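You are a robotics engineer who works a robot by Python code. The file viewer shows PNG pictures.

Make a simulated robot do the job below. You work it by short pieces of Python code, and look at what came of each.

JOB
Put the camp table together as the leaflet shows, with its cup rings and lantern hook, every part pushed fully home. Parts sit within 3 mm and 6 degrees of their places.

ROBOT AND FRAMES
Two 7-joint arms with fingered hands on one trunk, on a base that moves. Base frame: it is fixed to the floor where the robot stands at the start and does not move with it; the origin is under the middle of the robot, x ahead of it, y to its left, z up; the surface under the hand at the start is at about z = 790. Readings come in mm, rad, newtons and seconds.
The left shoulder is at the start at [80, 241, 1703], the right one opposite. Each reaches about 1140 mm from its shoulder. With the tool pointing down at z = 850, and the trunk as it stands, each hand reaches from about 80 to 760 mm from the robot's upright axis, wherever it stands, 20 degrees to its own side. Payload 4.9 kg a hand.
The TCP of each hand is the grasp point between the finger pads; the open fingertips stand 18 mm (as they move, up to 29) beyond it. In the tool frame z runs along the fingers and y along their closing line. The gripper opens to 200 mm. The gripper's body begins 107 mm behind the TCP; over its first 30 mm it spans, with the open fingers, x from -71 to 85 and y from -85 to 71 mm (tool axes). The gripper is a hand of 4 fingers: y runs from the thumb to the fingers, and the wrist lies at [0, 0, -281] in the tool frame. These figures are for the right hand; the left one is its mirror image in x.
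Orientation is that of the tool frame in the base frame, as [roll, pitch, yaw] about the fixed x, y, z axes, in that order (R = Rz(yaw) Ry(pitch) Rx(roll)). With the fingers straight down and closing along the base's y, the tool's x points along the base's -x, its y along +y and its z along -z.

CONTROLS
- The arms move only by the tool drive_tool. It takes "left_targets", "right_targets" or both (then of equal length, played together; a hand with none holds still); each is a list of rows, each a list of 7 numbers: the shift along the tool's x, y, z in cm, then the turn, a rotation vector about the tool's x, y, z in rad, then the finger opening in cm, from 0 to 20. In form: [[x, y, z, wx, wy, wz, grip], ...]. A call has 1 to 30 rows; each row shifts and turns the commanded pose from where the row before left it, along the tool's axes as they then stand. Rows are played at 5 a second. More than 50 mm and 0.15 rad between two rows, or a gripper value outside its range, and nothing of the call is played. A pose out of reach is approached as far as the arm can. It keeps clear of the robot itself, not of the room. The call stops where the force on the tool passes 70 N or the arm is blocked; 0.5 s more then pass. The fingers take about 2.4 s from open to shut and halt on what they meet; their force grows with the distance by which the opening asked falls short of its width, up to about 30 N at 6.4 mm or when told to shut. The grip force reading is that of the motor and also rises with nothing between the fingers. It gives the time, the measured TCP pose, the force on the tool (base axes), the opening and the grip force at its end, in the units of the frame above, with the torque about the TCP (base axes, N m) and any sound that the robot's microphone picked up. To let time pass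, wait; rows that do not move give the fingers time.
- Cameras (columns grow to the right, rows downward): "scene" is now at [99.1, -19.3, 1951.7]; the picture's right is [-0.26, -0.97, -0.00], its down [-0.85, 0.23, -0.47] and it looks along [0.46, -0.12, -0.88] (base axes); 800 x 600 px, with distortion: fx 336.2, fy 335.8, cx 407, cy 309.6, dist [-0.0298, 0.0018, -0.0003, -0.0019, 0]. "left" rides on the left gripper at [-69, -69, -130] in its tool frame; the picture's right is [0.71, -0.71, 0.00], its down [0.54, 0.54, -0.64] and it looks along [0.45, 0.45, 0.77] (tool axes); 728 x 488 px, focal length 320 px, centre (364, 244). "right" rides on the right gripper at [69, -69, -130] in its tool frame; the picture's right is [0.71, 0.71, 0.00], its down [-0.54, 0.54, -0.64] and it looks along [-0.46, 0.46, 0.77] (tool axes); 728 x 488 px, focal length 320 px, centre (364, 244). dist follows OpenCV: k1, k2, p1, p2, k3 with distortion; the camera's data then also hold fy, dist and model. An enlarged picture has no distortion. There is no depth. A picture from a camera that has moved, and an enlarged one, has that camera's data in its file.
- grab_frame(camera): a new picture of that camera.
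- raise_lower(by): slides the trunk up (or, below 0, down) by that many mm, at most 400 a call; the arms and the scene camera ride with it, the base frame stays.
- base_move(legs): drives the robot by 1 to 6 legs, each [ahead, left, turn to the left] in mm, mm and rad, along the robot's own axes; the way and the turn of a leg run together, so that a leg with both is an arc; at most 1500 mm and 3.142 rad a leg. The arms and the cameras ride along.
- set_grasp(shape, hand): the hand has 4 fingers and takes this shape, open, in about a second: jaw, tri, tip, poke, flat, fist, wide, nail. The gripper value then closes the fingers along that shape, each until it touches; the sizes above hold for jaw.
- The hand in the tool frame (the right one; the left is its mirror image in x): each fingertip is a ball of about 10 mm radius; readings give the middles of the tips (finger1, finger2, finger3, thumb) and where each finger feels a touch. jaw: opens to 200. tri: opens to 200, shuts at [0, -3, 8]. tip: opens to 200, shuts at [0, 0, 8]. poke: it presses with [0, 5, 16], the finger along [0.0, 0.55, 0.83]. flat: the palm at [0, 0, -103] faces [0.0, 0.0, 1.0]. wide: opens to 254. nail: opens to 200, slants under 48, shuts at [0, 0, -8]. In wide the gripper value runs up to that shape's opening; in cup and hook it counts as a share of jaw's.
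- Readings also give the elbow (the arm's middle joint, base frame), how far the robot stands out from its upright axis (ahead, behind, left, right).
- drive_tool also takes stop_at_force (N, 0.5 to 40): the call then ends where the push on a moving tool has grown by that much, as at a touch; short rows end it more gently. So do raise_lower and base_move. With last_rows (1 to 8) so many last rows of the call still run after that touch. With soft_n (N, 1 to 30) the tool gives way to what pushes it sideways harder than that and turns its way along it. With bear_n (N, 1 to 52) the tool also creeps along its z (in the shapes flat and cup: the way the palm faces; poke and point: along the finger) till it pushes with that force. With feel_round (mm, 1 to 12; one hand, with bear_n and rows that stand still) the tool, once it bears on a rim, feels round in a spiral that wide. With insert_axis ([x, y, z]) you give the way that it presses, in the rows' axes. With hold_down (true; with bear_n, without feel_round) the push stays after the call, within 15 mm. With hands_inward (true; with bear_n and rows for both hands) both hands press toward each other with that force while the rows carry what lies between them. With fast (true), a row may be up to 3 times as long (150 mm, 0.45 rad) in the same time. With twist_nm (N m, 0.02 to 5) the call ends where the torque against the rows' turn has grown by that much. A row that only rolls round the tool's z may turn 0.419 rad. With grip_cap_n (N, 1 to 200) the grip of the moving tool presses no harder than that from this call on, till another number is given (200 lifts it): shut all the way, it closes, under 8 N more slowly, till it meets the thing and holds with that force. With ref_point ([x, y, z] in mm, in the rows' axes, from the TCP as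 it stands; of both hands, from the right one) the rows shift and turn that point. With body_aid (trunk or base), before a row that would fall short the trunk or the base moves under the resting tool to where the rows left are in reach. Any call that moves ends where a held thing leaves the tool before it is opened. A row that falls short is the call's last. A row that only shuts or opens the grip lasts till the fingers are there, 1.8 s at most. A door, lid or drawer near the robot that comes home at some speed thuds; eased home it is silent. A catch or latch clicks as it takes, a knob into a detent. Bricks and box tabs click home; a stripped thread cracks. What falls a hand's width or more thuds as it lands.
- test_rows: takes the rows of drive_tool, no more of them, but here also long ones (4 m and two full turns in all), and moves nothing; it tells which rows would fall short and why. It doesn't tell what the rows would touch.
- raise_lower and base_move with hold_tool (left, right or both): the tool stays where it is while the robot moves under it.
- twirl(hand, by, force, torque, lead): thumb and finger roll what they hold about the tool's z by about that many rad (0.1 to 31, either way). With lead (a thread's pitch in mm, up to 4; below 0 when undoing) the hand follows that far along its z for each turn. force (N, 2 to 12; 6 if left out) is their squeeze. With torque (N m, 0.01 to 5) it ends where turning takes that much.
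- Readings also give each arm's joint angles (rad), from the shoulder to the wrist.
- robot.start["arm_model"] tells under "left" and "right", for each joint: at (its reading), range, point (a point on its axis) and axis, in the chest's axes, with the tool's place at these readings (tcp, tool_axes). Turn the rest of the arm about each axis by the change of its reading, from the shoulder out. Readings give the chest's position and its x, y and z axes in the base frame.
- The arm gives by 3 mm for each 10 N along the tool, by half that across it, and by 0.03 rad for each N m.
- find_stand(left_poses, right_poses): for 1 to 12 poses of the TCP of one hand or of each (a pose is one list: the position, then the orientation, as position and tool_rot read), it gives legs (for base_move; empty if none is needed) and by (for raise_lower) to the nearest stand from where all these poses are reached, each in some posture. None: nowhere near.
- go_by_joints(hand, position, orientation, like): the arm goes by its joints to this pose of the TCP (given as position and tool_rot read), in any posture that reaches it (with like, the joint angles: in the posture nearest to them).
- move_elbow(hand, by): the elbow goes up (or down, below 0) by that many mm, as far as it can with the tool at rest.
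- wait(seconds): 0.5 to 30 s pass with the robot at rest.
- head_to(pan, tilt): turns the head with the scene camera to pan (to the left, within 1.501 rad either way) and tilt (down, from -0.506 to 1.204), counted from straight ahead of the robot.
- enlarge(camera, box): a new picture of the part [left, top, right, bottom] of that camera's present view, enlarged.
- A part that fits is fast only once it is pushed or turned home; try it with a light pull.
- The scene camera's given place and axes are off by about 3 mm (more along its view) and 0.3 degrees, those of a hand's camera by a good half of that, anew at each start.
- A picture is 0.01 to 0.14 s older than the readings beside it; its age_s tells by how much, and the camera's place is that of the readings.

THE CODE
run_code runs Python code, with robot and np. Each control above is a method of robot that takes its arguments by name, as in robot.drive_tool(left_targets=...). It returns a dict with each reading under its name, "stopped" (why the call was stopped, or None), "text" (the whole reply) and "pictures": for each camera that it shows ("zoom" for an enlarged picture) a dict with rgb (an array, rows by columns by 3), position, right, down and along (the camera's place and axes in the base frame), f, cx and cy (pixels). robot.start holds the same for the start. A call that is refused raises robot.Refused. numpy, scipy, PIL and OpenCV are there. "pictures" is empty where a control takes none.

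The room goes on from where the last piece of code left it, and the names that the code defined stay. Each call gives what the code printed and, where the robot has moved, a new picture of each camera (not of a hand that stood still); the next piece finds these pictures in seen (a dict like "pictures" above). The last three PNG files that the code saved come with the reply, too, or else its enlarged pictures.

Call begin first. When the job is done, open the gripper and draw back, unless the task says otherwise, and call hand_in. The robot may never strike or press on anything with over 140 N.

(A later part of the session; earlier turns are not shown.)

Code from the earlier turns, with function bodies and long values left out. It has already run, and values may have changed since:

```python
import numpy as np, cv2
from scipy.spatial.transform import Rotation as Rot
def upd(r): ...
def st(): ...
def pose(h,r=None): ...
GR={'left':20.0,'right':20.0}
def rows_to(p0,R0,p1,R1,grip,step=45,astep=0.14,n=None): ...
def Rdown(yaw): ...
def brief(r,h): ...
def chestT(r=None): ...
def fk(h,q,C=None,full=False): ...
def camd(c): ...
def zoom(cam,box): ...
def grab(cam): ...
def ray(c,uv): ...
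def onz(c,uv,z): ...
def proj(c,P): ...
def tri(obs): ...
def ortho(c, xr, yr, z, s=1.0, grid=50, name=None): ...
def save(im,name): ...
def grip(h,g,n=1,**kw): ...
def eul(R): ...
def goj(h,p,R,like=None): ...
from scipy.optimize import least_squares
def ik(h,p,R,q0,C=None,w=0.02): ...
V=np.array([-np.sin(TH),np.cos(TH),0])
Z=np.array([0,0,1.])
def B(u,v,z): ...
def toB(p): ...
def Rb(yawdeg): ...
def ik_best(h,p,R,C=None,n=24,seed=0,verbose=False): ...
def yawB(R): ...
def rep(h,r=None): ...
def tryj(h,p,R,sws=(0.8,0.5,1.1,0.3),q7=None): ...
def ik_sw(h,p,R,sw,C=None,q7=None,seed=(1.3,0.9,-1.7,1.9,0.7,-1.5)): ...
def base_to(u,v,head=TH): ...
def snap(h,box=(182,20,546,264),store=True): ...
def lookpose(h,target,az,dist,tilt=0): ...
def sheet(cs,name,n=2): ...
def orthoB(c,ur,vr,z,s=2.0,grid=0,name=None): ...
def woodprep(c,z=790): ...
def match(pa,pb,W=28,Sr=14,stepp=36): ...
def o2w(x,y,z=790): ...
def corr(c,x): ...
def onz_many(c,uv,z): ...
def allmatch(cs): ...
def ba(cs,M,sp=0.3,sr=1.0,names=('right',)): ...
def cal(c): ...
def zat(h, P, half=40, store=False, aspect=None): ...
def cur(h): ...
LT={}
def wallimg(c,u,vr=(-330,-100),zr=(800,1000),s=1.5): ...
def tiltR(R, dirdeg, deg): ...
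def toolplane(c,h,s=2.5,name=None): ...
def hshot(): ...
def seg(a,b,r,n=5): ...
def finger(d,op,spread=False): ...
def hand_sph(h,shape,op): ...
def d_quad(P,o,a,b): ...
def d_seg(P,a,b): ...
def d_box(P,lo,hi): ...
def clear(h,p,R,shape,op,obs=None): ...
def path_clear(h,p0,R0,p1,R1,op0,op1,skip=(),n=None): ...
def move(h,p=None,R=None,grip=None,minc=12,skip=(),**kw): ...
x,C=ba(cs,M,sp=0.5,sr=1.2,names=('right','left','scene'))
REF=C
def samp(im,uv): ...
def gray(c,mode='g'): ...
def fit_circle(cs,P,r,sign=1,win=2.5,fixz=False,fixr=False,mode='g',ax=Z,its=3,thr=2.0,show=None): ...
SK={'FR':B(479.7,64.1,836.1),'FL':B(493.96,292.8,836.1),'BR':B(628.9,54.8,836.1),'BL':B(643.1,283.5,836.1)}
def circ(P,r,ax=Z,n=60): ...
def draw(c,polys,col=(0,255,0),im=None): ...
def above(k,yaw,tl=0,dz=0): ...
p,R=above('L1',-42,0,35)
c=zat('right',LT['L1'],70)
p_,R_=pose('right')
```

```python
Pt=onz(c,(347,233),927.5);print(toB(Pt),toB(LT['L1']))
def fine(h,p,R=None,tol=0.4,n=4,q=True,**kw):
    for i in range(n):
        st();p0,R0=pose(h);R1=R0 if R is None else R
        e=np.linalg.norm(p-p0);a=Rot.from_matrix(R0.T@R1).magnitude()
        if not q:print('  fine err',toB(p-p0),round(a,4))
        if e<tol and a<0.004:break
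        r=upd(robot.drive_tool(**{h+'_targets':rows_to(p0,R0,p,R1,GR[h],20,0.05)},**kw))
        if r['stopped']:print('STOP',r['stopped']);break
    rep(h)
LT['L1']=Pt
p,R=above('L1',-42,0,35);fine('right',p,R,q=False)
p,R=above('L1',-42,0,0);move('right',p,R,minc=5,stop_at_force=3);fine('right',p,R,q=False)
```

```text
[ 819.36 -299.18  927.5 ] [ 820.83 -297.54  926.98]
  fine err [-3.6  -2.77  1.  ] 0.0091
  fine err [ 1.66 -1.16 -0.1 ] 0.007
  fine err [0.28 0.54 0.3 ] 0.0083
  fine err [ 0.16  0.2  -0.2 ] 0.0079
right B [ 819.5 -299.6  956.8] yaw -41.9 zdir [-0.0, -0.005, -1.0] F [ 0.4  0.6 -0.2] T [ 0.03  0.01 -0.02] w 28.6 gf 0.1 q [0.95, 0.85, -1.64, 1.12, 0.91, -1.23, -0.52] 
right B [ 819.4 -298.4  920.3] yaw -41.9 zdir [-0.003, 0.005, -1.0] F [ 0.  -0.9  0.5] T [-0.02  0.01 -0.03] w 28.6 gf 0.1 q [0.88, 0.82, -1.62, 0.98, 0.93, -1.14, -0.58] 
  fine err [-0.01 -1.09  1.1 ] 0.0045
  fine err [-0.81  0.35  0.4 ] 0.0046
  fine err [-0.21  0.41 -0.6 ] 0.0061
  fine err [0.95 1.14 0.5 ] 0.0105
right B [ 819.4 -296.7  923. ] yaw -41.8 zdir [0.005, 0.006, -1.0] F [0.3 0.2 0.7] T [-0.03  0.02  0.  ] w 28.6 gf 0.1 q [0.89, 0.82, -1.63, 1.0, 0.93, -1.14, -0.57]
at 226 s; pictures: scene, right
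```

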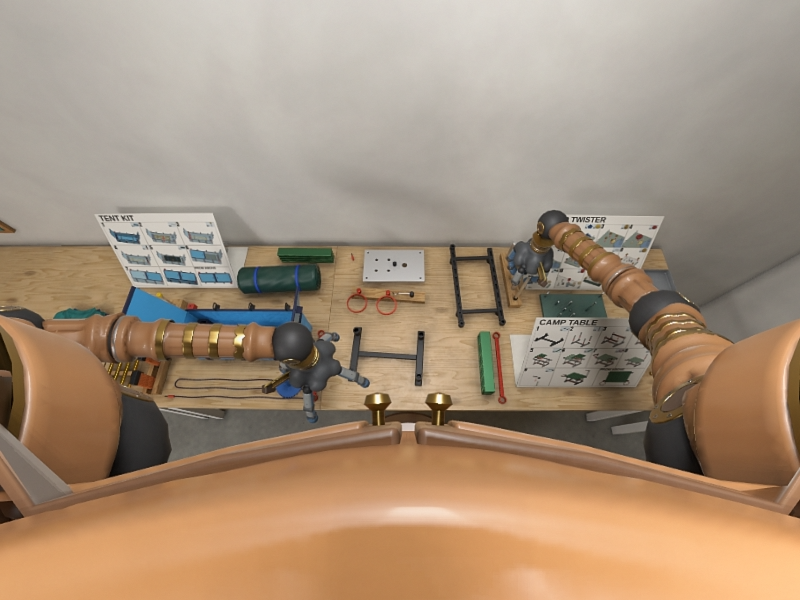

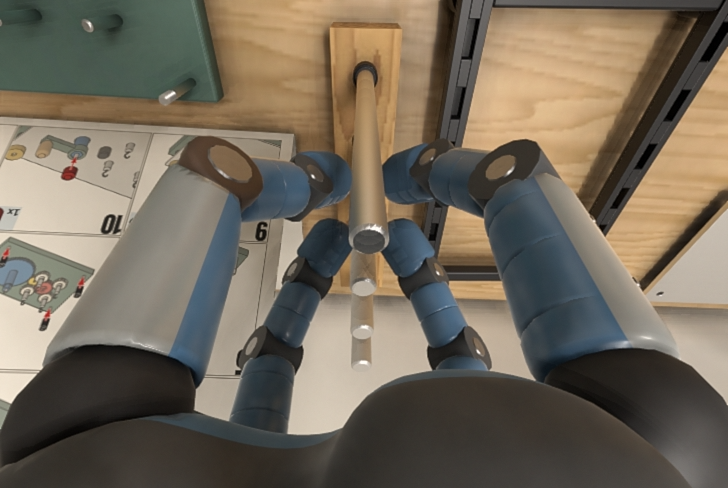

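```python
EST={h:pose(h) for h in ('left','right')}
def est_reset(h): EST[h]=pose(h)
def est_blend(h,k=0.3):
    p,R=EST[h];pm,Rm=pose(h)
    if np.linalg.norm(pm-p)>8 or Rot.from_matrix(R.T@Rm).magnitude()>0.04: EST[h]=(pm,Rm);return
    EST[h]=(p+k*(pm-p),R@Rot.from_rotvec(k*Rot.from_matrix(R.T@Rm).as_rotvec()).as_matrix())
def _move(h,p=None,R=None,grip=None,step=45,astep=0.14,q=False,test=True,blend=0.3,**kw):
    est_blend(h,0);p0,R0=EST[h]
    p=p0 if p is None else np.array(p,float)
    if R is None:R=R0
    if grip is not None: GR[h]=grip
    rows=rows_to(p0,R0,p,R,GR[h],step,astep)
    if test:
        tr=rows if len(rows)<=30 else rows_to(p0,R0,p,R,GR[h],n=30)
        t=robot.test_rows(**{h+'_targets':tr})['text']
        if not t.startswith('every row is in reach'): raise RuntimeError('not in reach: '+t)
    for i in range(0,len(rows),30):
        r=upd(robot.drive_tool(**{h+'_targets':rows[i:i+30]},**kw))
        if r['stopped']: break
    if r['stopped'] or 'bear_n' in kw or 'soft_n' in kw: est_reset(h)
    else:
        EST[h]=(p,R);p1,R1=pose(h)
        if (np.linalg.norm(p1-p)>8 or Rot.from_matrix(R1.T@R).magnitude()>0.05): print('  !! off target',p1-p,Rot.from_matrix(R1.T@R).magnitude())
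        est_blend(h,blend)
    if not q or r['stopped']: rep(h,r)
    snd(r)
    return r
def snd(r):
    for l in r['text'].split('\n'):
        if any(w in l.lower() for w in('sound','heard','click','thud','touch','felt','sank','sink')): print('   >>',l)
def shift(h,d,q=False,step=20,**kw):
    est_blend(h,0);p,R=EST[h];return _move(h,p+np.array(d,float),R,step=step,q=q,test=False,blend=0,**kw)
def fine(h,p,tol=0.6,n=3,gain=0.8,q=True):
    for i in range(n):
        e=p-pose(h)[0]
        if not q:print('  fine err',toB(e))
        if np.linalg.norm(e)<tol:break
        shift(h,gain*e,q=True)
    rep(h)
def close(h,g=0,n=3,**kw):
    r=grip(h,g,n,**kw);rep(h,r);print('   tips',r[h+'_fingertips']);snd(r);return r
p,R=above('L1',-42,0,0);fine('right',p,q=False)
r=close('right',0,grip_cap_n=20);print(r['text'])
```

```text
fine err [-0.06 -2.45 -1.5 ]
  fine err [ 0.08 -0.65  0.1 ]
  fine err [ 0.1  -0.75  0.3 ]
right B [ 820.6 -300.9  921.3] yaw -41.9 zdir [0.006, 0.005, -1.0] F [-0.   0.8 -1.1] T [ 0.02 -0.04  0.  ] w 28.6 gf 0.1 q [0.89, 0.82, -1.62, 0.99, 0.93, -1.14, -0.58] 
right B [ 820.7 -300.6  921.3] yaw -41.9 zdir [0.006, 0.005, -1.0] F [0.1 0.  0.1] T [ 0.05  0.   -0.02] w 9.9 gf 20.2 q [0.89, 0.82, -1.62, 0.99, 0.93, -1.14, -0.58] 
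   tips [[15.9, 0.0, 8.4], [-1.3, 13.7, 8.0], [-12.1, 0.6, 8.0], [-0.1, -13.8, 7.9]]
   >> right_touch: [[10.0, 1.1, 8.0], [0.8, 8.6, 7.9], [-6.2, 0.1, 7.5], [2.2, -8.2, 8.0]]
time: 229.5
left_position: [500.6, 206.7, 1050.0]
left_tool_rot: [-3.139, 0.0, -0.428]
left_ft_force: [0.2, -0.9, 0.2]
left_mean force: [-0.03, 0.05, -0.07]
left_torque: [0.03, 0.01, 0.01]
left_gripper_width: 199.6
left_finger_force: 0.0
left_shape: jaw
left_fingertips: [[-110.4, 0.1, 7.7], [-0.1, 110.5, 7.9], [110.0, -0.5, 7.4], [-0.4, -109.2, 7.3]]
left_joint angles: [1.21, 1.162, -2.566, 2.3, 0.552, -1.26, -0.251]
left_elbow: [540.9, 584.6, 1492.1]
right_position: [714.9, -502.8, 921.3]
right_tool_rot: [3.134, 0.001, 2.148]
right_ft_force: [0.1, 0.0, 0.1]
right_mean force: [-0.12, -0.23, 0.31]
right_torque: [0.05, -0.01, -0.02]
right_gripper_width: 9.9
right_finger_force: 20.2
right_shape: jaw
right_fingertips: [[15.9, 0.0, 8.4], [-1.3, 13.7, 8.0], [-12.1, 0.6, 8.0], [-0.1, -13.8, 7.9]]
right_touch: [[10.0, 1.1, 8.0], [0.8, 8.6, 7.9], [-6.2, 0.1, 7.5], [2.2, -8.2, 8.0]]
right_joint angles: [0.892, 0.817, -1.623, 0.986, 0.929, -1.14, -0.579]
right_elbow: [346.1, -469.3, 1397.2]
right joints allow a turn about the tool's z of: [3.84, -2.443]
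trunk travel left (down, up): [-720.0, 120.0]
robot x, y, heading: [158.6, 64.5, -0.257]
stands out: [756.0, 300.0, 681.0, 556.0]
chest position: [161.3, 61.3, 1702.5]
chest axes: [[0.9671, -0.2546, -0.0035], [0.2546, 0.9671, 0.0], [0.0034, -0.0009, 1.0]]
head pan, tilt: [0.0, 1.15]
at 230 s; pictures: scene, right
```

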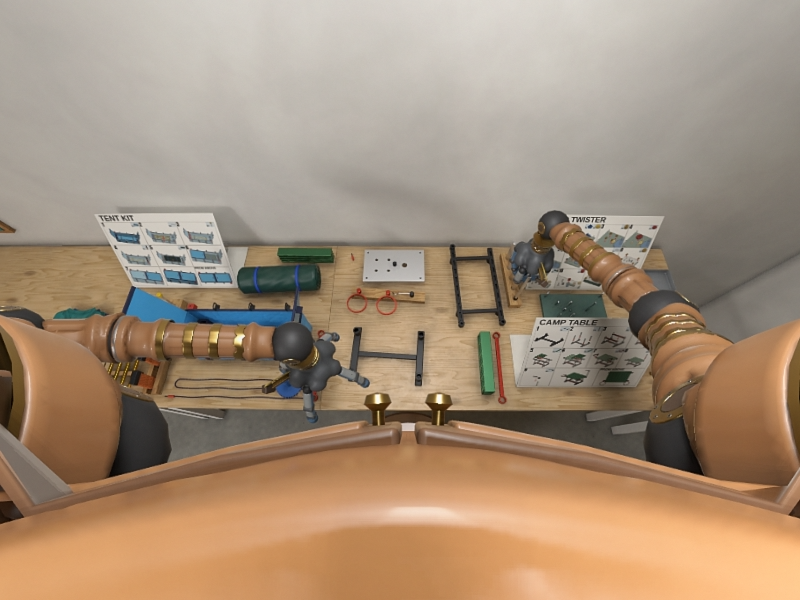

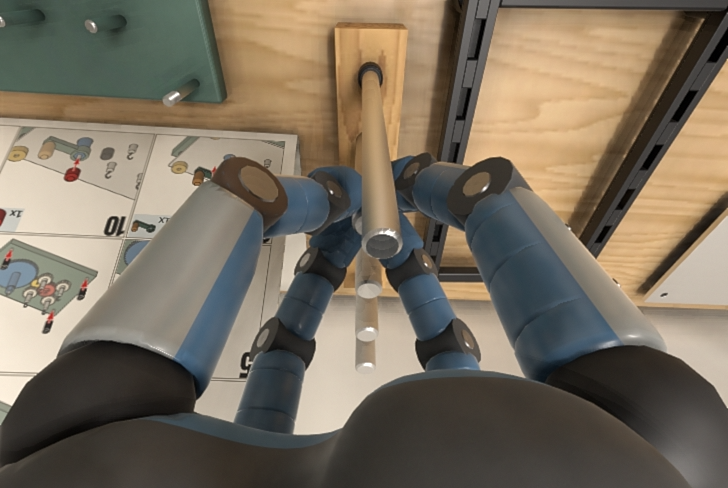

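```python
est_reset('right')
shift('right',[0,0,20],step=8,stop_at_force=8)
shift('right',[0,0,25],step=10,stop_at_force=8)
move('right',B(815,-255,1010),minc=4)
move('right',B(700,-60,1030),Rb(-45))
move('right',SK['BR']+Z*160,Rb(-45))
```

```text
right B [ 819.7 -301.1  941.6] yaw -42.0 zdir [-0.001, 0.005, -1.0] F [-0.8  1.  -1.1] T [ 0.03 -0.    0.  ] w 10.0 gf 20.0 q [0.92, 0.83, -1.62, 1.05, 0.92, -1.19, -0.56] 
   >> right_touch: [[10.0, 0.8, 8.4], [0.6, 8.4, 7.4], [-5.6, 0.0, 7.9], [1.4, -7.8, 8.0]]
right B [ 822.1 -301.6  966.2] yaw -42.0 zdir [-0.002, 0.004, -1.0] F [-0.1  0.5 -0.3] T [ 0.01 -0.01  0.01] w 10.0 gf 20.2 q [0.96, 0.86, -1.64, 1.13, 0.93, -1.24, -0.52] 
   >> right_touch: [[10.3, 1.1, 8.0], [0.9, 7.3, 8.1], [-6.0, -0.2, 8.0], [1.3, -7.9, 7.7]]
Traceback (most recent call last):
  File "code42", line 5, in <module>
    move('right',B(815,-255,1010),minc=4)
    ~~~~^^^^^^^^^^^^^^^^^^^^^^^^^^^^^^^^^
  File "code34", line 21, in move
    if bad: raise RuntimeError('too close: '+str(bad))
            ^^^^^^^^^^^^^^^^^^^^^^^^^^^^^^^^^^^^^^^^^^
RuntimeError: too close: {'pole': -0.2}
at 232 s; pictures: scene, right
```

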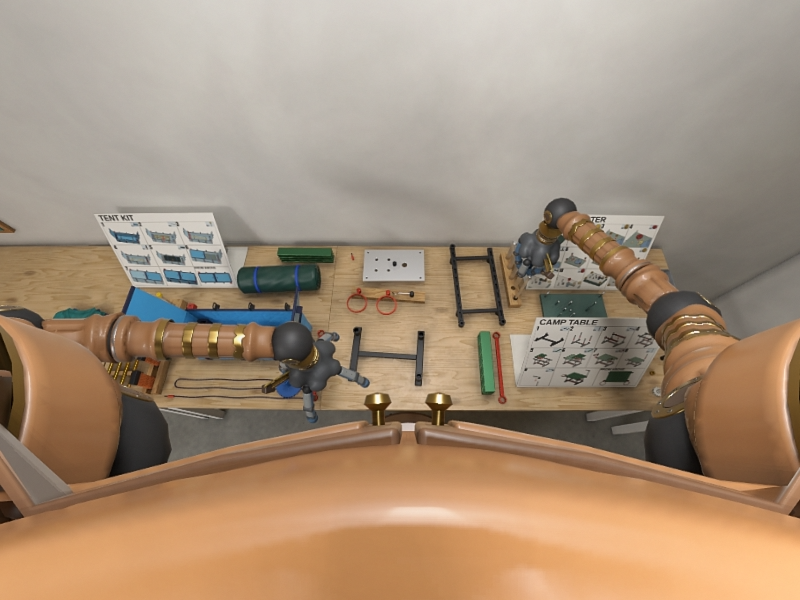

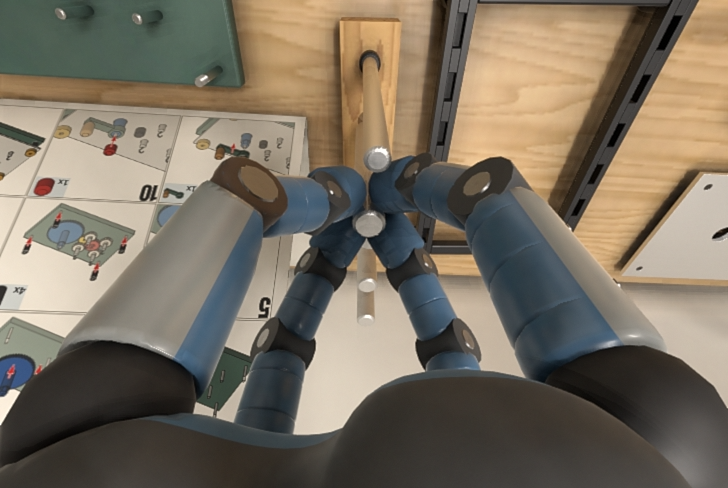

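```python
move('right',B(822,-299,1035),minc=6)
move('right',B(700,-60,1035),Rb(-45))
move('right',SK['BR']+Z*150,Rb(-45))
def views(P,hs=(('right',62),('left',62)),polys=(),name='v.png'):
    cs=[zat(h,P,hw) for h,hw in hs]
    ims=[draw(c,polys) for c in cs];H=max(i.shape[0] for i in ims)
    ims=[np.pad(i,((0,H-i.shape[0]),(0,0),(0,0))) for i in ims]
    save(np.hstack(ims),name);return cs
p_,R_=pose('right');bot=p_+R_@np.array([1.9,.2,124])
cs=views(SK['BR']+10*Z,polys=[circ(SK['BR'],8.15),circ(SK['BR'],11.9),circ(bot,8)])
```

```text
right B [ 821.8 -299.1 1034.6] yaw -41.8 zdir [-0.003, 0.002, -1.0] F [ 0.   0.6 -0.9] T [-0.01  0.03  0.03] w 10.0 gf 19.7 q [1.02, 0.92, -1.63, 1.31, 0.94, -1.36, -0.46] 
   >> right_touch: [[10.9, 1.7, 8.0], [1.2, 7.6, 8.3], [-6.1, 0.4, 8.0], [1.9, -7.9, 8.2]]
right B [ 699.2  -59.4 1036.6] yaw -45.2 zdir [-0.007, 0.004, -1.0] F [-0.1 -0.1 -0.6] T [ 0.01 -0.01 -0.03] w 10.0 gf 20.1 q [0.99, 0.72, -1.79, 1.73, 0.71, -1.55, 0.08] 
   >> right_touch: [[9.8, 0.1, 8.5], [2.0, 8.3, 8.7], [-6.3, 0.0, 8.5], [1.0, -8.1, 7.2]]
right B [626.7  53.9 987.8] yaw -44.6 zdir [-0.003, 0.002, -1.0] F [-0.7 -0.1  0.3] T [-0.03  0.01 -0.01] w 10.0 gf 20.1 q [0.87, 0.58, -1.87, 1.72, 0.55, -1.53, 0.25] 
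   >> right_touch: [[10.3, -0.3, 7.5], [2.2, 8.0, 7.7], [-6.1, -0.3, 8.0], [0.7, -8.2, 7.8]]
at 237 s; pictures: scene, right, v.png
```

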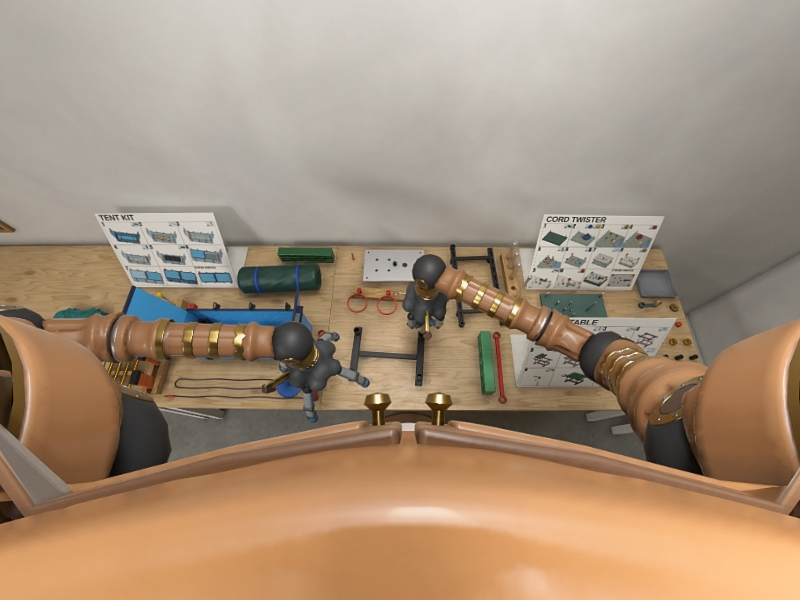

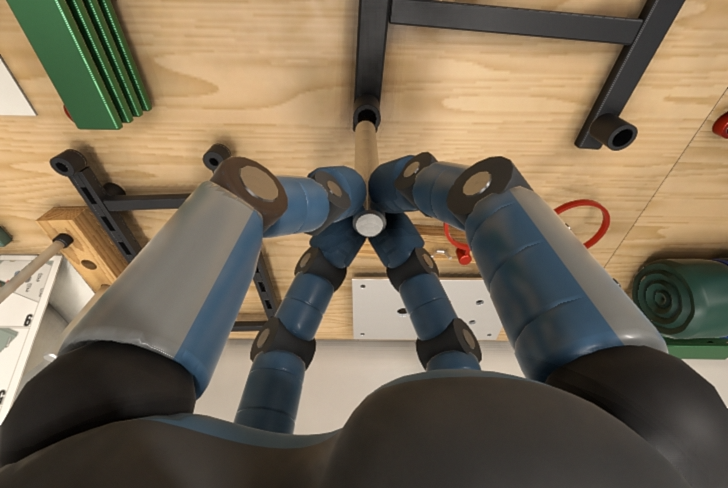

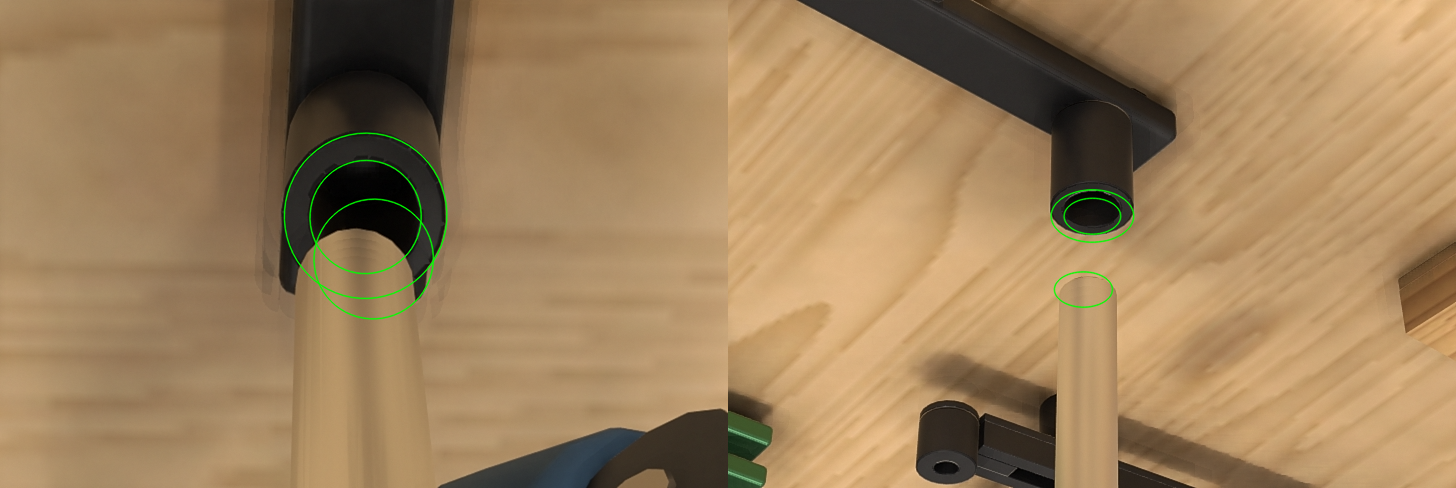

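```python
def align(c,P,uv):
    d0=(P-c['p']);d0/=np.linalg.norm(d0);d1=ray(c,uv)
    d=dict(c);d['R']=Rot.from_rotvec(np.cross(d1,d0)).as_matrix()@c['R'];return d
def align_circ(c,P,r=8.15,r2=11.9,win=3.0):
    # slide the projected mouth over the picture, keep the best edge score
    g=gray(c);best=(-1e9,0,0);gx=cv2.Sobel(g,cv2.CV_32F,1,0)/8;gy=cv2.Sobel(g,cv2.CV_32F,0,1)/8
    uc=proj(c,P)[0];pxmm=c['f']/np.linalg.norm(P-c['p']);w=int(win*pxmm)
    sets=[]
    for rr,sg in((r,1),(r2,0)):
        if rr is None: continue
        uv=proj(c,circ(P,rr));t=np.gradient(uv,axis=0);n=np.stack([t[:,1],-t[:,0]],1);n/=np.linalg.norm(n,axis=1)[:,None];n*=np.sign(((uv-uc)*n).sum(1))[:,None];sets.append((uv,n,sg))
    for dx in np.arange(-w,w+.1,1.0):
        for dy in np.arange(-w,w+.1,1.0):
            sc=0
            for uv,n,sg in sets:
                e=np.nan_to_num(samp(gx,uv+[dx,dy])*n[:,0]+samp(gy,uv+[dx,dy])*n[:,1]);e=e if sg else np.abs(e);sc+=np.clip(e,-4,4).sum()
            if sc>best[0]:best=(sc,dx,dy)
    return align(c,P,uc+best[1:]),np.array(best[1:])/pxmm
ca=[]
for c in cs:
    a,d=align_circ(c,SK['BR']);ca.append(a);print(d)
Pb,e=tri([(ca[0],(355,287)),(ca[1],(360.5,294))]);print(toB(Pb),e,toB(Pb-SK['BR']),R_.T@(Pb-p_))
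sheet([draw(c,[circ(SK['BR'],8.15),circ(SK['BR'],11.9),circ(Pb,7.8),circ(Pb+40*Z,7.8)]) for c in ca],'v.png')
```

```text
[-0.31 -0.16]
[-0.59 -2.06]
[628.88  53.58 864.85] [0.28, 0.28] [ 0.   -1.26 28.53] [ -2.17   1.36 122.94]
at 237 s; pictures: v.png
```

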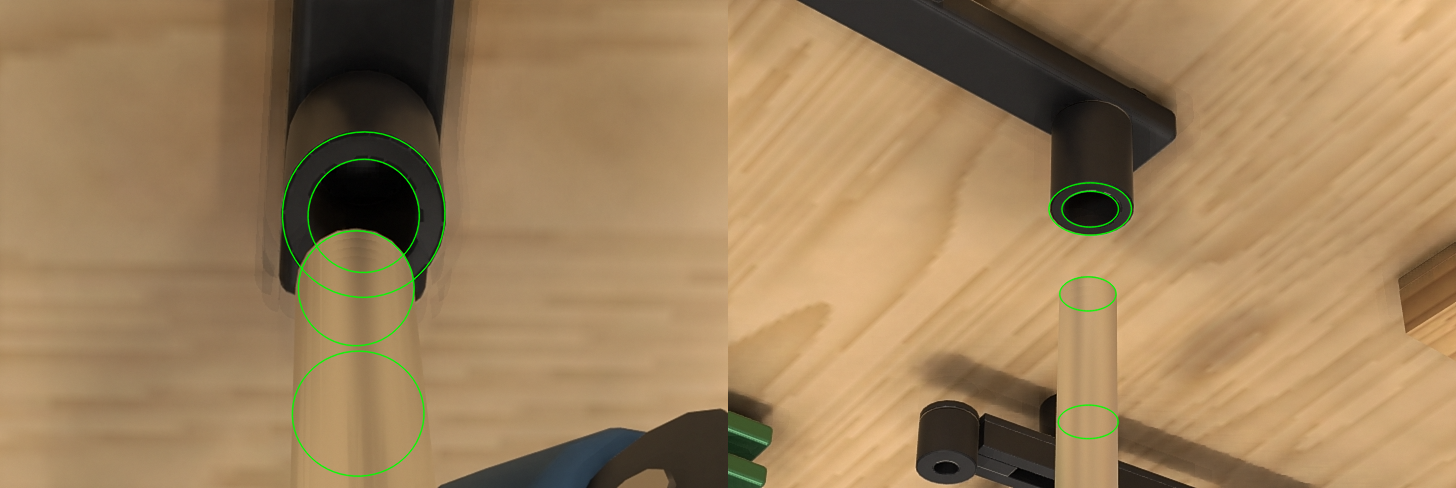

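```python
def rot_between(a,b):
    a=a/np.linalg.norm(a);b=b/np.linalg.norm(b);c=np.cross(a,b);s=np.linalg.norm(c)
    return np.eye(3) if s<1e-9 else Rot.from_rotvec(c/s*np.arctan2(s,a@b)).as_matrix()
tb=R_.T@(Pb-p_);tg_=np.array([1.9,0.1,8]);ax=tb-tg_
Rn=rot_between(R_@ax,-Z)@R_
move('right',SK['BR']+7*Z-Rn@tb,Rn,step=15,stop_at_force=4)
p_,R_=pose('right');bot=p_+R_@tb;print(toB(bot-SK['BR']))
cs=[zat(h,SK['BR']+8*Z,hw) for h,hw in (('right',45),('left',45))]
ca=[align_circ(c,SK['BR'])[0] for c in cs]
sheet([draw(c,[circ(SK['BR'],11.9),circ(SK['BR']+Z*(bot[2]-SK['BR'][2]),7.8),circ(SK['BR']+40*Z,7.8)]) for c in ca],'v.png')
```

```text
right B [629.2  51.1 966.2] yaw -44.7 zdir [-0.035, 0.018, -0.999] F [ 1.1 -0.3 -0.9] T [ 0.01  0.   -0.03] w 10.0 gf 19.6 q [0.85, 0.57, -1.85, 1.64, 0.58, -1.49, 0.21] 
   >> right_touch: [[11.1, -0.5, 7.9], [1.5, 7.8, 7.7], [-5.2, 0.1, 8.0], [0.2, -7.7, 8.1]]
[-1.49 -2.04  6.94]
at 238 s; pictures: scene, right, v.png
```

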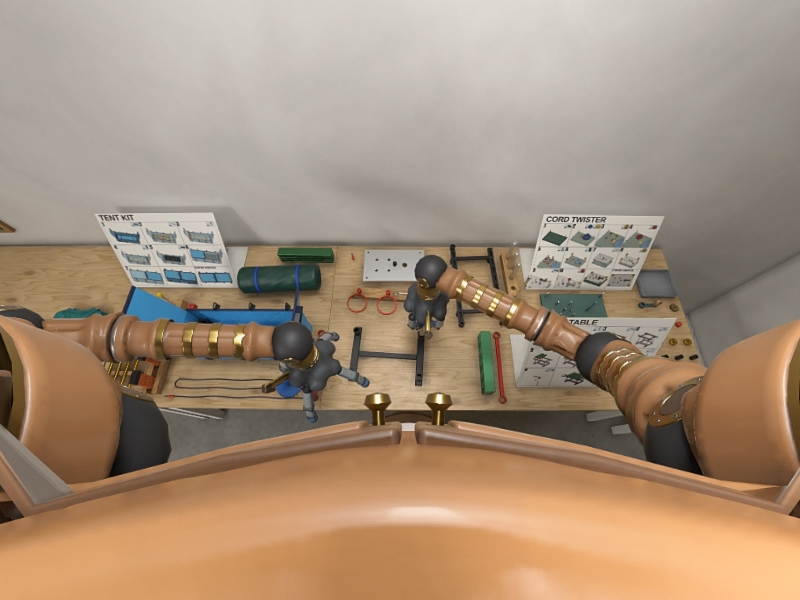

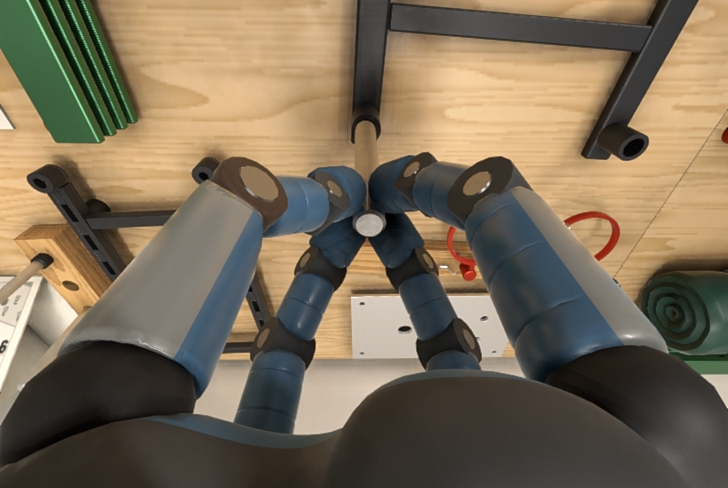

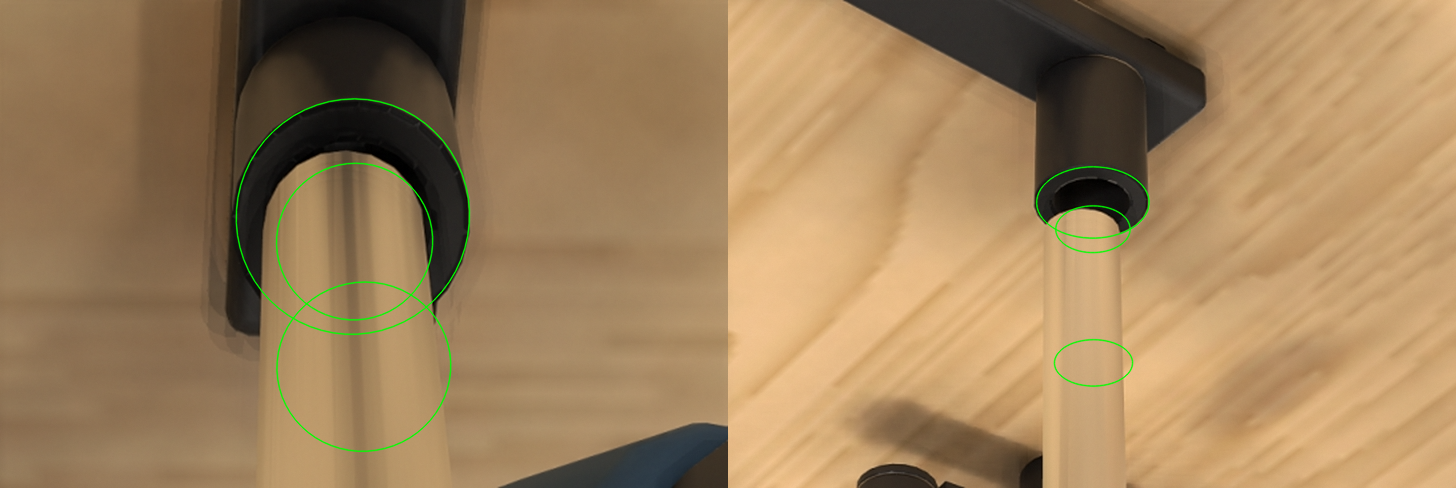

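```python
shift('right',B(1.4,1.3,0))
r=shift('right',[0,0,-20],step=4,stop_at_force=4)
p_,R_=pose('right');print(toB(p_+R_@tb-SK['BR']))
```

```text
right B [631.   53.7 967.8] yaw -44.7 zdir [-0.035, 0.018, -0.999] F [-0.9  0.6 -0.4] T [-0.05  0.01 -0.02] w 10.0 gf 20.2 q [0.84, 0.57, -1.84, 1.64, 0.58, -1.49, 0.21] 
   >> right_touch: [[10.0, 1.2, 8.1], [2.7, 7.9, 8.0], [-6.7, 0.2, 7.9], [1.5, -7.5, 7.8]]
right B [631.3  54.5 946.6] yaw -44.7 zdir [-0.035, 0.018, -0.999] F [-0.9 -0.5 -0.4] T [-0.02  0.   -0.01] w 9.3 gf 20.0 q [0.83, 0.55, -1.84, 1.59, 0.57, -1.44, 0.19] 
   >> right_touch: [[10.1, 1.9, 8.0], [1.9, 9.1, 8.7], [-5.8, -0.2, 8.1], [0.9, -6.7, 7.8]]
[  0.61   1.32 -12.66]
at 240 s; pictures: scene, right
```

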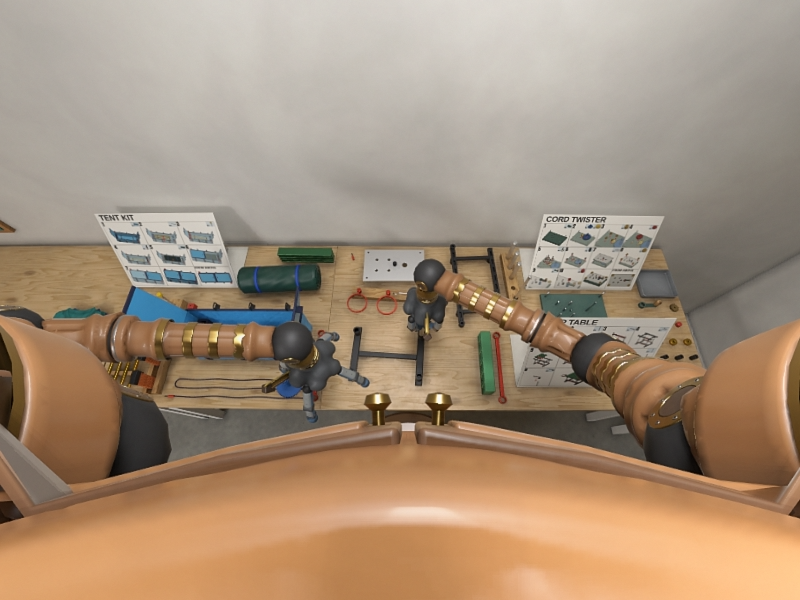

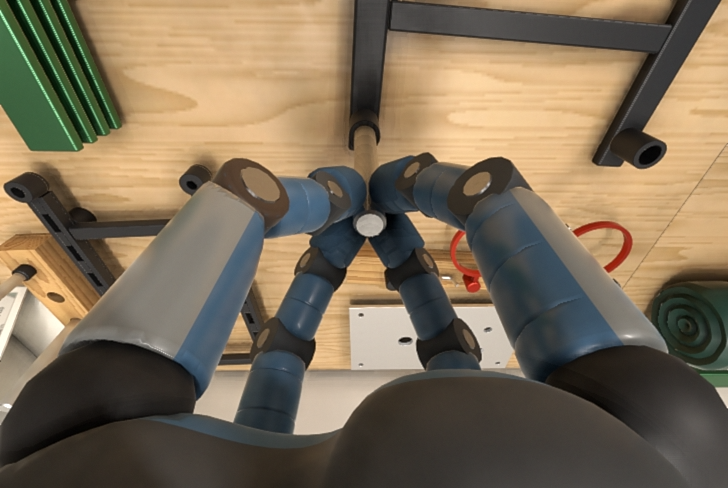

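```python
def snd(r):
    for l in r['text'].split('\n'):
        if any(w in l.lower() for w in('sound','heard','click','thud','felt','sank','sink','snap')): print('   >>',l)
def push(h,total,dstep=2.0,fmax=25,ref=None,d=-Z):
    log=[]
    for i in range(int(round(total/dstep))):
        est_blend(h,0);p,R=EST[h]
        rows=rows_to(p,R,p+d*dstep,R,GR[h],n=1)+[[0,0,0,0,0,0,float(GR[h])]]*3
        r=upd(robot.drive_tool(**{h+'_targets':rows}));EST[h]=(p+d*dstep,R)
        F=toB(r.get(h+'_mean force',r[h+'_ft_force']));pm,Rm=pose(h)
        zz=pm[2] if ref is None else (pm+Rm@ref[0])[2]-ref[1]
        print('  z %.1f'%zz,'F',F.round(1),'T',toB(r[h+'_torque']).round(2),'w',r[h+'_gripper_width'],r['stopped'] or '');snd(r)
        if r['stopped']:est_reset(h);break
        if -toB(d)@F>fmax:break
    return r
r=push('right',30,2.5,22,ref=(tb,836.2))
print(r['right_fingertips'])
```

```text
z -15.0 F [-0.1 -0.3 -0. ] T [-0.02  0.03 -0.01] w 9.3 
  z -17.9 F [-0.3 -0.3 -0.4] T [ 0.   -0.01 -0.01] w 9.7 
  z -20.2 F [ 0.1 -0.1 -0.1] T [-0.   -0.03  0.01] w 10.0 
  z -23.0 F [-0.2 -0.1  0. ] T [ 0.04 -0.01  0.  ] w 9.9 
  z -25.4 F [-0.4 -0.  -0.2] T [-0.02 -0.01  0.04] w 10.0 
  z -29.1 F [ 0.1 -0.2 -0.2] T [-0.03  0.    0.  ] w 10.0 
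  z -30.5 F [-0.  -0.3  0.9] T [0.01 0.   0.01] w 9.9 
   >> heard: snap
  z -30.8 F [-1.  -1.9  7.5] T [-0.03  0.   -0.01] w 10.0 
  z -31.0 F [-1.1 -2.1 12.6] T [-0.    0.01  0.  ] w 10.1 
  z -30.4 F [-2.2 -2.9 21. ] T [-0.01  0.07 -0.01] w 9.5 
  z -30.7 F [-2.2 -3.3 26. ] T [0.   0.06 0.02] w 9.5 
[[15.8, -1.3, 8.3], [0.2, 14.0, 8.2], [-12.9, -0.4, 6.4], [-0.1, -13.8, 7.9]]
at 254 s; pictures: scene, right
```

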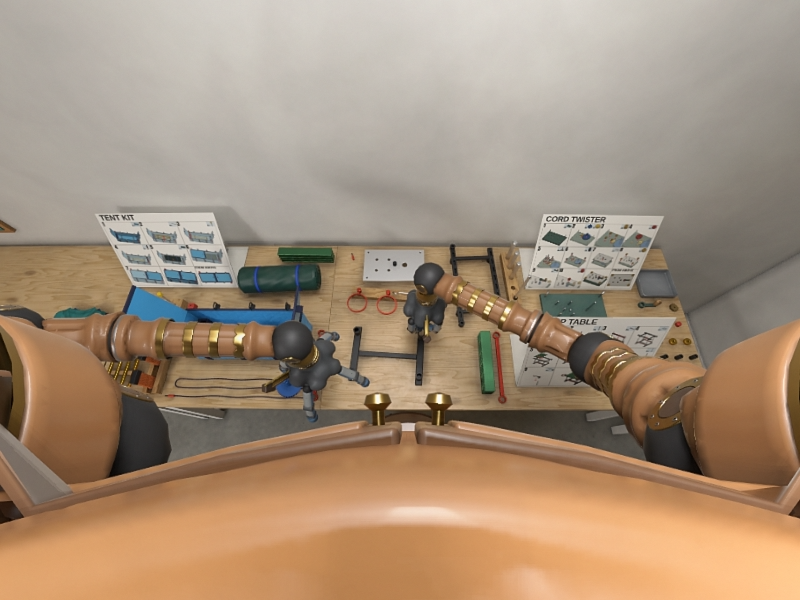

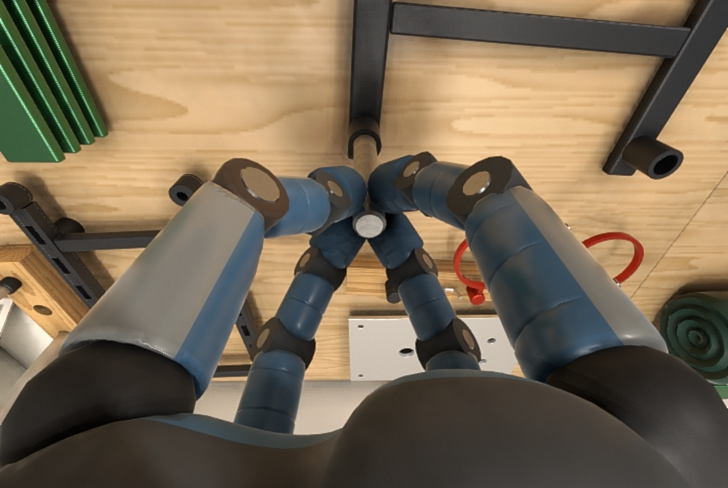

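```python
shift('right',[0,0,9.5])
close('right',3.0,2);est_reset('right')
shift('right',[0,0,70],step=25)
move('right',B(720,-100,1040),Rb(-30),grip=2.8)
def legtop(k,c):
    P,r_,e,n=fit_circle([c],LT[k],7.9,sign=0,win=2.5,fixz=True,fixr=True);return P,e
def over_leg(k,yaw,tl=0):
    p,R=above(k,yaw,tl,110);move('right',p+B(-20,40,10),R,grip=2.8);move('right',p,R,minc=6)
    p,R=above(k,yaw,tl,35);move('right',p,R,minc=6,stop_at_force=3)
    c=zat('right',LT[k],62);P,e=legtop(k,c);print('top',toB(P),toB(P-LT[k]),e)
    p_,R_=pose('right');save(draw(c,[circ(P,7.9),np.array([p_,p_+60*R_[:,2]])]),'a.png');return P,c
P,c=over_leg('L2',-20)
```

```text
!! off target [ 1.5 -0.4 -8.5] 0.0030000000000001146
right B [631.1  53.8 929.4] yaw -44.6 zdir [-0.037, 0.021, -0.999] F [-2.4 -1.5  3. ] T [0.01 0.04 0.04] w 9.3 gf 20.0 q [0.82, 0.55, -1.85, 1.54, 0.58, -1.41, 0.19] 
right B [630.2  53.4 929.9] yaw -44.6 zdir [-0.036, 0.021, -0.999] F [ 0.4 -0.7  0. ] T [-0.03  0.01  0.01] w 31.3 gf 0.0 q [0.82, 0.55, -1.85, 1.55, 0.57, -1.41, 0.19] 
   tips [[24.7, -0.4, 8.4], [-0.5, 25.5, 7.7], [-24.5, -0.4, 7.6], [-0.8, -25.0, 8.1]]
right B [630.9  54.9 999.5] yaw -44.7 zdir [-0.032, 0.021, -0.999] F [0.5 0.8 0.1] T [-0.01  0.01 -0.02] w 31.3 gf 0.0 q [0.86, 0.58, -1.83, 1.72, 0.6, -1.55, 0.23] 
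right B [ 721.1  -98.5 1038.7] yaw -30.0 zdir [-0.002, -0.003, -1.0] F [0.1 0.  0. ] T [ 0.02 -0.01 -0.01] w 28.1 gf 0.1 q [1.0, 0.81, -1.82, 1.7, 0.78, -1.48, -0.21] 
right B [ 846.9 -256.8 1040.7] yaw -20.2 zdir [-0.007, -0.002, -1.0] F [0.2 0.1 0.3] T [-0.08  0.02  0.02] w 28.1 gf 0.0 q [0.91, 0.97, -1.67, 1.27, 1.01, -1.32, -0.75] 
right B [ 867.3 -294.9 1030.3] yaw -20.2 zdir [0.002, -0.0, -1.0] F [ 0.3  0.7 -0.1] T [ 0.   -0.01  0.02] w 28.1 gf 0.0 q [0.88, 0.98, -1.63, 1.14, 1.04, -1.28, -0.86] 
right B [ 865.7 -294.6  955.8] yaw -20.2 zdir [0.0, 0.001, -1.0] F [-0.4 -0.2  0.1] T [-0.   -0.03  0.03] w 28.1 gf 0.0 q [0.78, 0.91, -1.62, 0.92, 1.04, -1.15, -0.95] 
top [ 865.59 -298.44  926.91] [-0.07 -2.29  0.  ] 0.09953545934407959
at 265 s; pictures: scene, right, a.png
```

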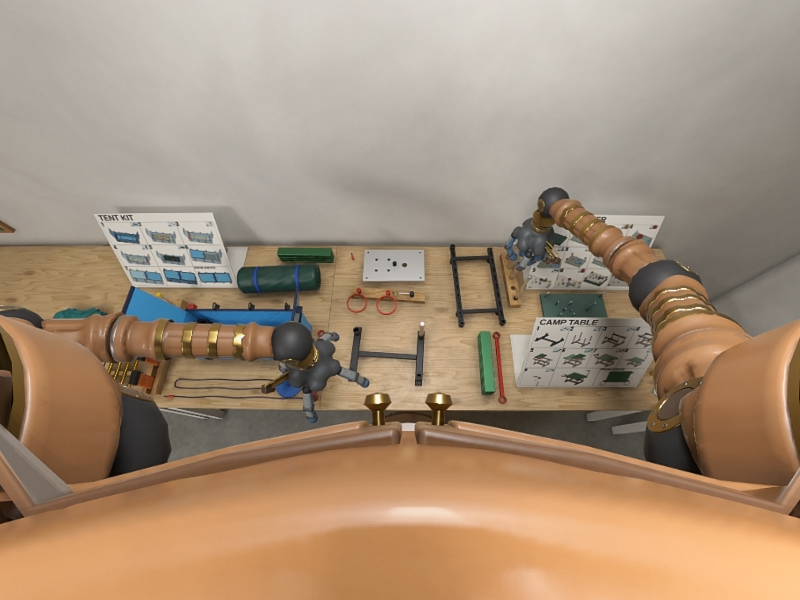

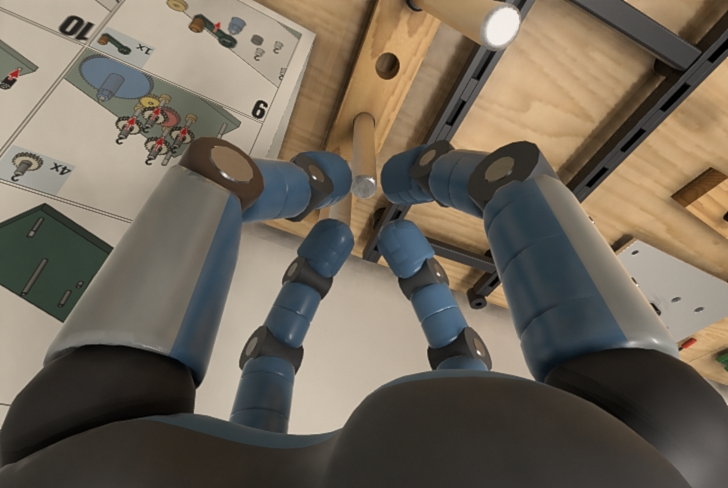

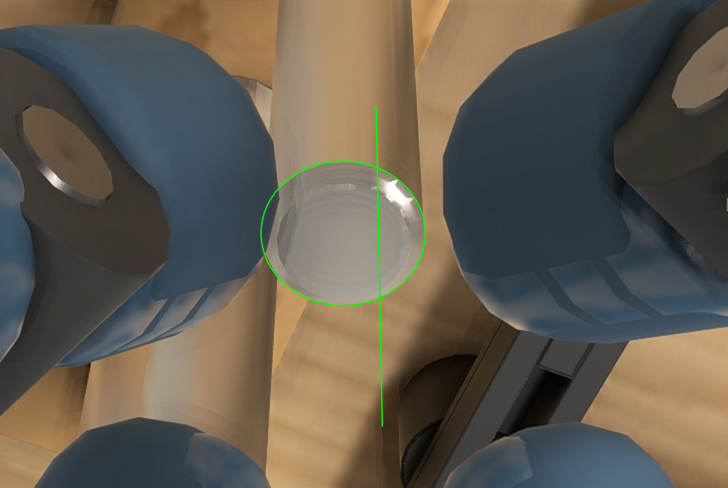

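```python
def take_leg(k,P,yaw,tl=0):
    LT[k]=P;p,R=above(k,yaw,tl,35);fine('right',p,tol=0.8,n=2)
    p,R=above(k,yaw,tl,0);move('right',p,R,minc=4,stop_at_force=3);fine('right',p,tol=0.8,n=2)
    r=close('right',0,grip_cap_n=20);print(r.get('right_touch'));est_reset('right')
    shift('right',[0,0,20],step=8,stop_at_force=8);r=shift('right',[0,0,25],step=10,stop_at_force=8)
    return r
r=take_leg('L2',P,-20)
move('right',B(866,-290,1035),minc=4)
move('right',B(760,-60,1075),Rb(-45))
move('left',B(400,420,1050),Rb(170))
move('right',B(720,150,1075),Rb(-45))
move('right',SK['BL']+Z*200,Rb(-45))
```

```text
right B [ 866.9 -299.1  956.2] yaw -20.2 zdir [0.003, -0.002, -1.0] F [-0.6 -0.4  0. ] T [ 0.01  0.   -0.01] w 28.1 gf 0.1 q [0.78, 0.91, -1.61, 0.9, 1.04, -1.15, -0.96] 
right B [ 865.2 -298.5  919.8] yaw -20.2 zdir [0.001, -0.001, -1.0] F [ 0.6 -0.   0.1] T [ 0.04 -0.01  0.01] w 28.1 gf 0.0 q [0.7, 0.88, -1.58, 0.75, 1.06, -1.08, -1.03] 
right B [ 865.4 -298.7  921.6] yaw -20.2 zdir [0.003, -0.002, -1.0] F [-0.6 -0.1  0.2] T [ 0.01 -0.03 -0.01] w 28.1 gf 0.1 q [0.7, 0.88, -1.58, 0.76, 1.06, -1.08, -1.03] 
right B [ 864.5 -298.1  921.3] yaw -20.2 zdir [0.001, -0.001, -1.0] F [-0.  -0.3 -0.7] T [-0.02 -0.03  0.  ] w 10.2 gf 19.9 q [0.7, 0.88, -1.58, 0.75, 1.06, -1.08, -1.03] 
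   tips [[15.5, 0.2, 8.0], [-1.5, 16.7, 8.3], [-14.8, 0.6, 7.7], [-0.5, -12.7, 7.7]]
[[8.5, 1.1, 7.6], [0.8, 8.7, 7.9], [-6.9, 1.5, 8.0], [-0.3, -6.5, 7.0]]
right B [ 864.7 -298.9  943.2] yaw -19.6 zdir [0.0, -0.003, -1.0] F [ 0.7  0.2 -0.9] T [ 0.01  0.03 -0.05] w 10.2 gf 19.8 q [0.75, 0.91, -1.62, 0.85, 1.06, -1.11, -0.99] 
right B [ 866.4 -297.9  968.6] yaw -19.6 zdir [0.0, -0.003, -1.0] F [ 0.1  0.  -0.9] T [-0.03  0.02 -0.01] w 10.2 gf 19.6 q [0.8, 0.93, -1.63, 0.94, 1.04, -1.17, -0.95] 
right B [ 867.7 -292.  1035.9] yaw -19.6 zdir [0.0, -0.003, -1.0] F [-0.  -0.2 -0.9] T [ 0.03 -0.   -0.03] w 10.2 gf 20.2 q [0.88, 0.99, -1.64, 1.16, 1.04, -1.29, -0.85] 
right B [ 758.2  -60.7 1076.2] yaw -44.7 zdir [0.005, -0.005, -1.0] F [0.  0.  0.2] T [-0.01  0.02  0.  ] w 10.8 gf 20.1 q [0.84, 0.83, -1.68, 1.66, 0.81, -1.55, 0.08] 
left B [ 404.6  421.5 1050.3] yaw 169.9 zdir [-0.004, -0.002, -1.0] F [-0.5  0.6  0.5] T [ 0.01 -0.01 -0.01] w 199.6 gf 0.1 q [1.86, 1.06, -2.57, 2.32, 0.51, -1.36, -0.9] 
right B [ 718.5  150.4 1077.5] yaw -44.9 zdir [0.003, -0.005, -1.0] F [-1.1 -0.7 -0.2] T [ 0.03 -0.04  0.04] w 10.8 gf 20.2 q [0.39, 0.78, -1.54, 1.56, 0.77, -1.58, 0.37] 
right B [ 641.7  283.2 1037.5] yaw -44.8 zdir [0.003, 0.003, -1.0] F [1.  0.3 0.7] T [ 0.01 -0.03 -0.03] w 10.7 gf 19.8 q [0.06, 0.74, -1.48, 1.41, 0.73, -1.51, 0.56]
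at 281 s; pictures: scene, right, left
```

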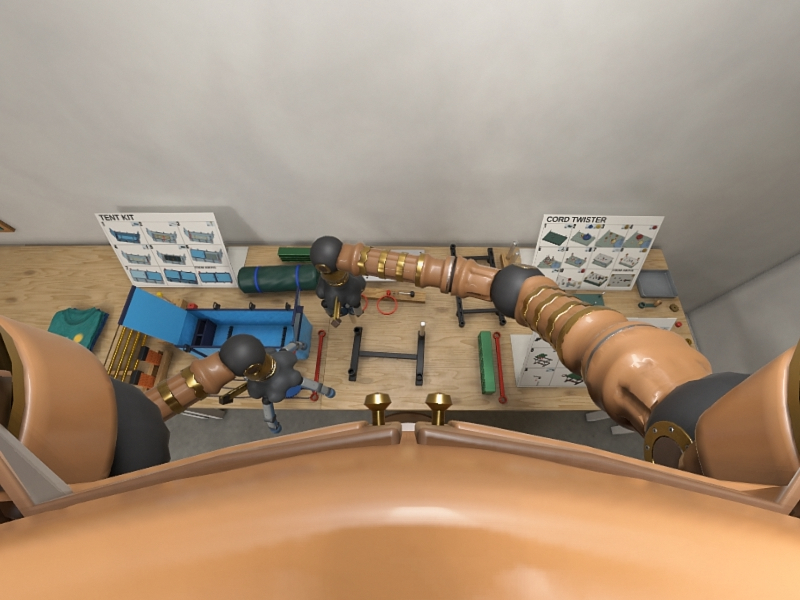

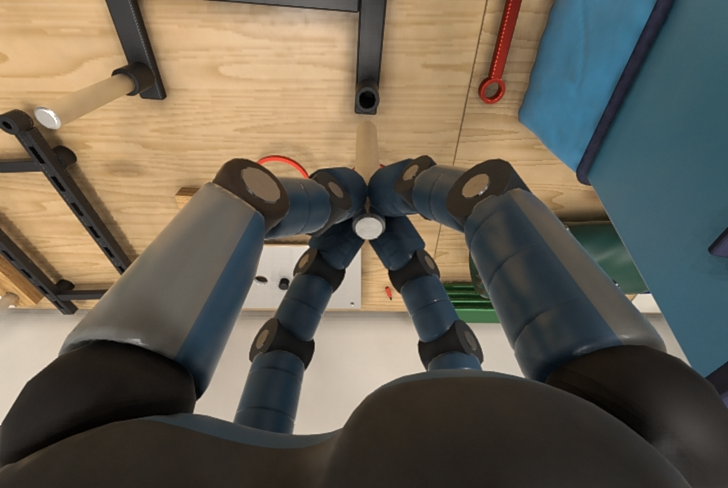

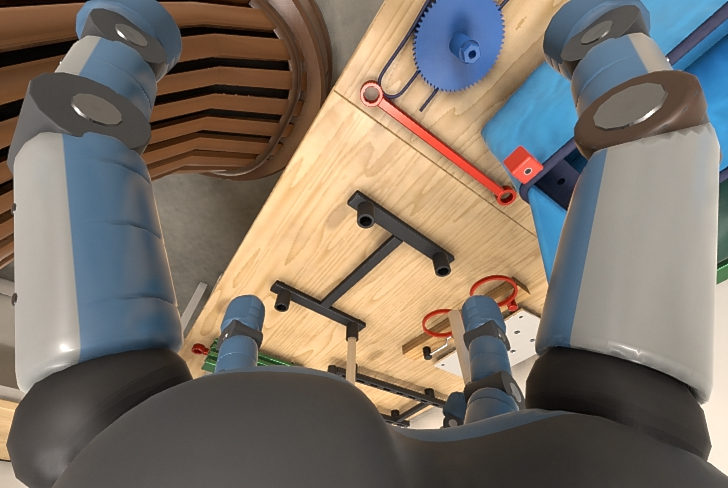

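```python
def leg_check(k,tb,hw=45,fit=True):
    p_,R_=pose('right');bot=p_+R_@tb
    cs=[zat(h,SK[k]+8*Z,hw) for h in ('right','left')]
    al=[align_circ(c,SK[k]) for c in cs];ca=[a[0] for a in al];print('align',[a[1] for a in al])
    if fit:
        # slide a half circle (the visible rim of the leg's end) to the bright/dark edge in both views
        best=(-1e9,None)
        for du in np.arange(-7,7.1,0.35):
            for dv in np.arange(-7,7.1,0.35):
                Q=bot+B(du,dv,0);sc=0
                for c in ca:
                    w=(c['p']-Q)*[1,1,0];w/=np.linalg.norm(w);w2=np.cross(Z,w);A=np.linspace(-1.5,1.5,21)
                    D=np.cos(A)[:,None]*w+np.sin(A)[:,None]*w2
                    g=gray(c);e=samp(g,proj(c,Q+7.4*D))-samp(g,proj(c,Q+8.6*D));sc+=np.nan_to_num(np.clip(e,-30,50)).sum()
                if sc>best[0]:best=(sc,Q)
        bot=best[1];print('score',best[0]/42)
    print('end - mouth',toB(bot-SK[k]))
    sheet([draw(c,[circ(SK[k],11.9),circ(bot,7.9)]) for c in ca],'v.png');return bot
move('right',SK['BL']+Z*134,Rb(-45),stop_at_force=4)
bot=leg_check('BL',np.array([0,0,123.]))
```

```text
right B [645.  283.7 969. ] yaw -44.8 zdir [0.003, 0.003, -1.0] F [-0.1  0.9 -0.3] T [ 0.04 -0.02  0.01] w 10.7 gf 20.2 q [-0.0, 0.69, -1.47, 1.24, 0.7, -1.38, 0.5] 
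align [array([ 0.11, -1.08]), array([ 2.74, -1.57])]
score 40.345963
end - mouth [ 2.53 -1.56  9.84]
at 285 s; pictures: scene, right, v.png
```

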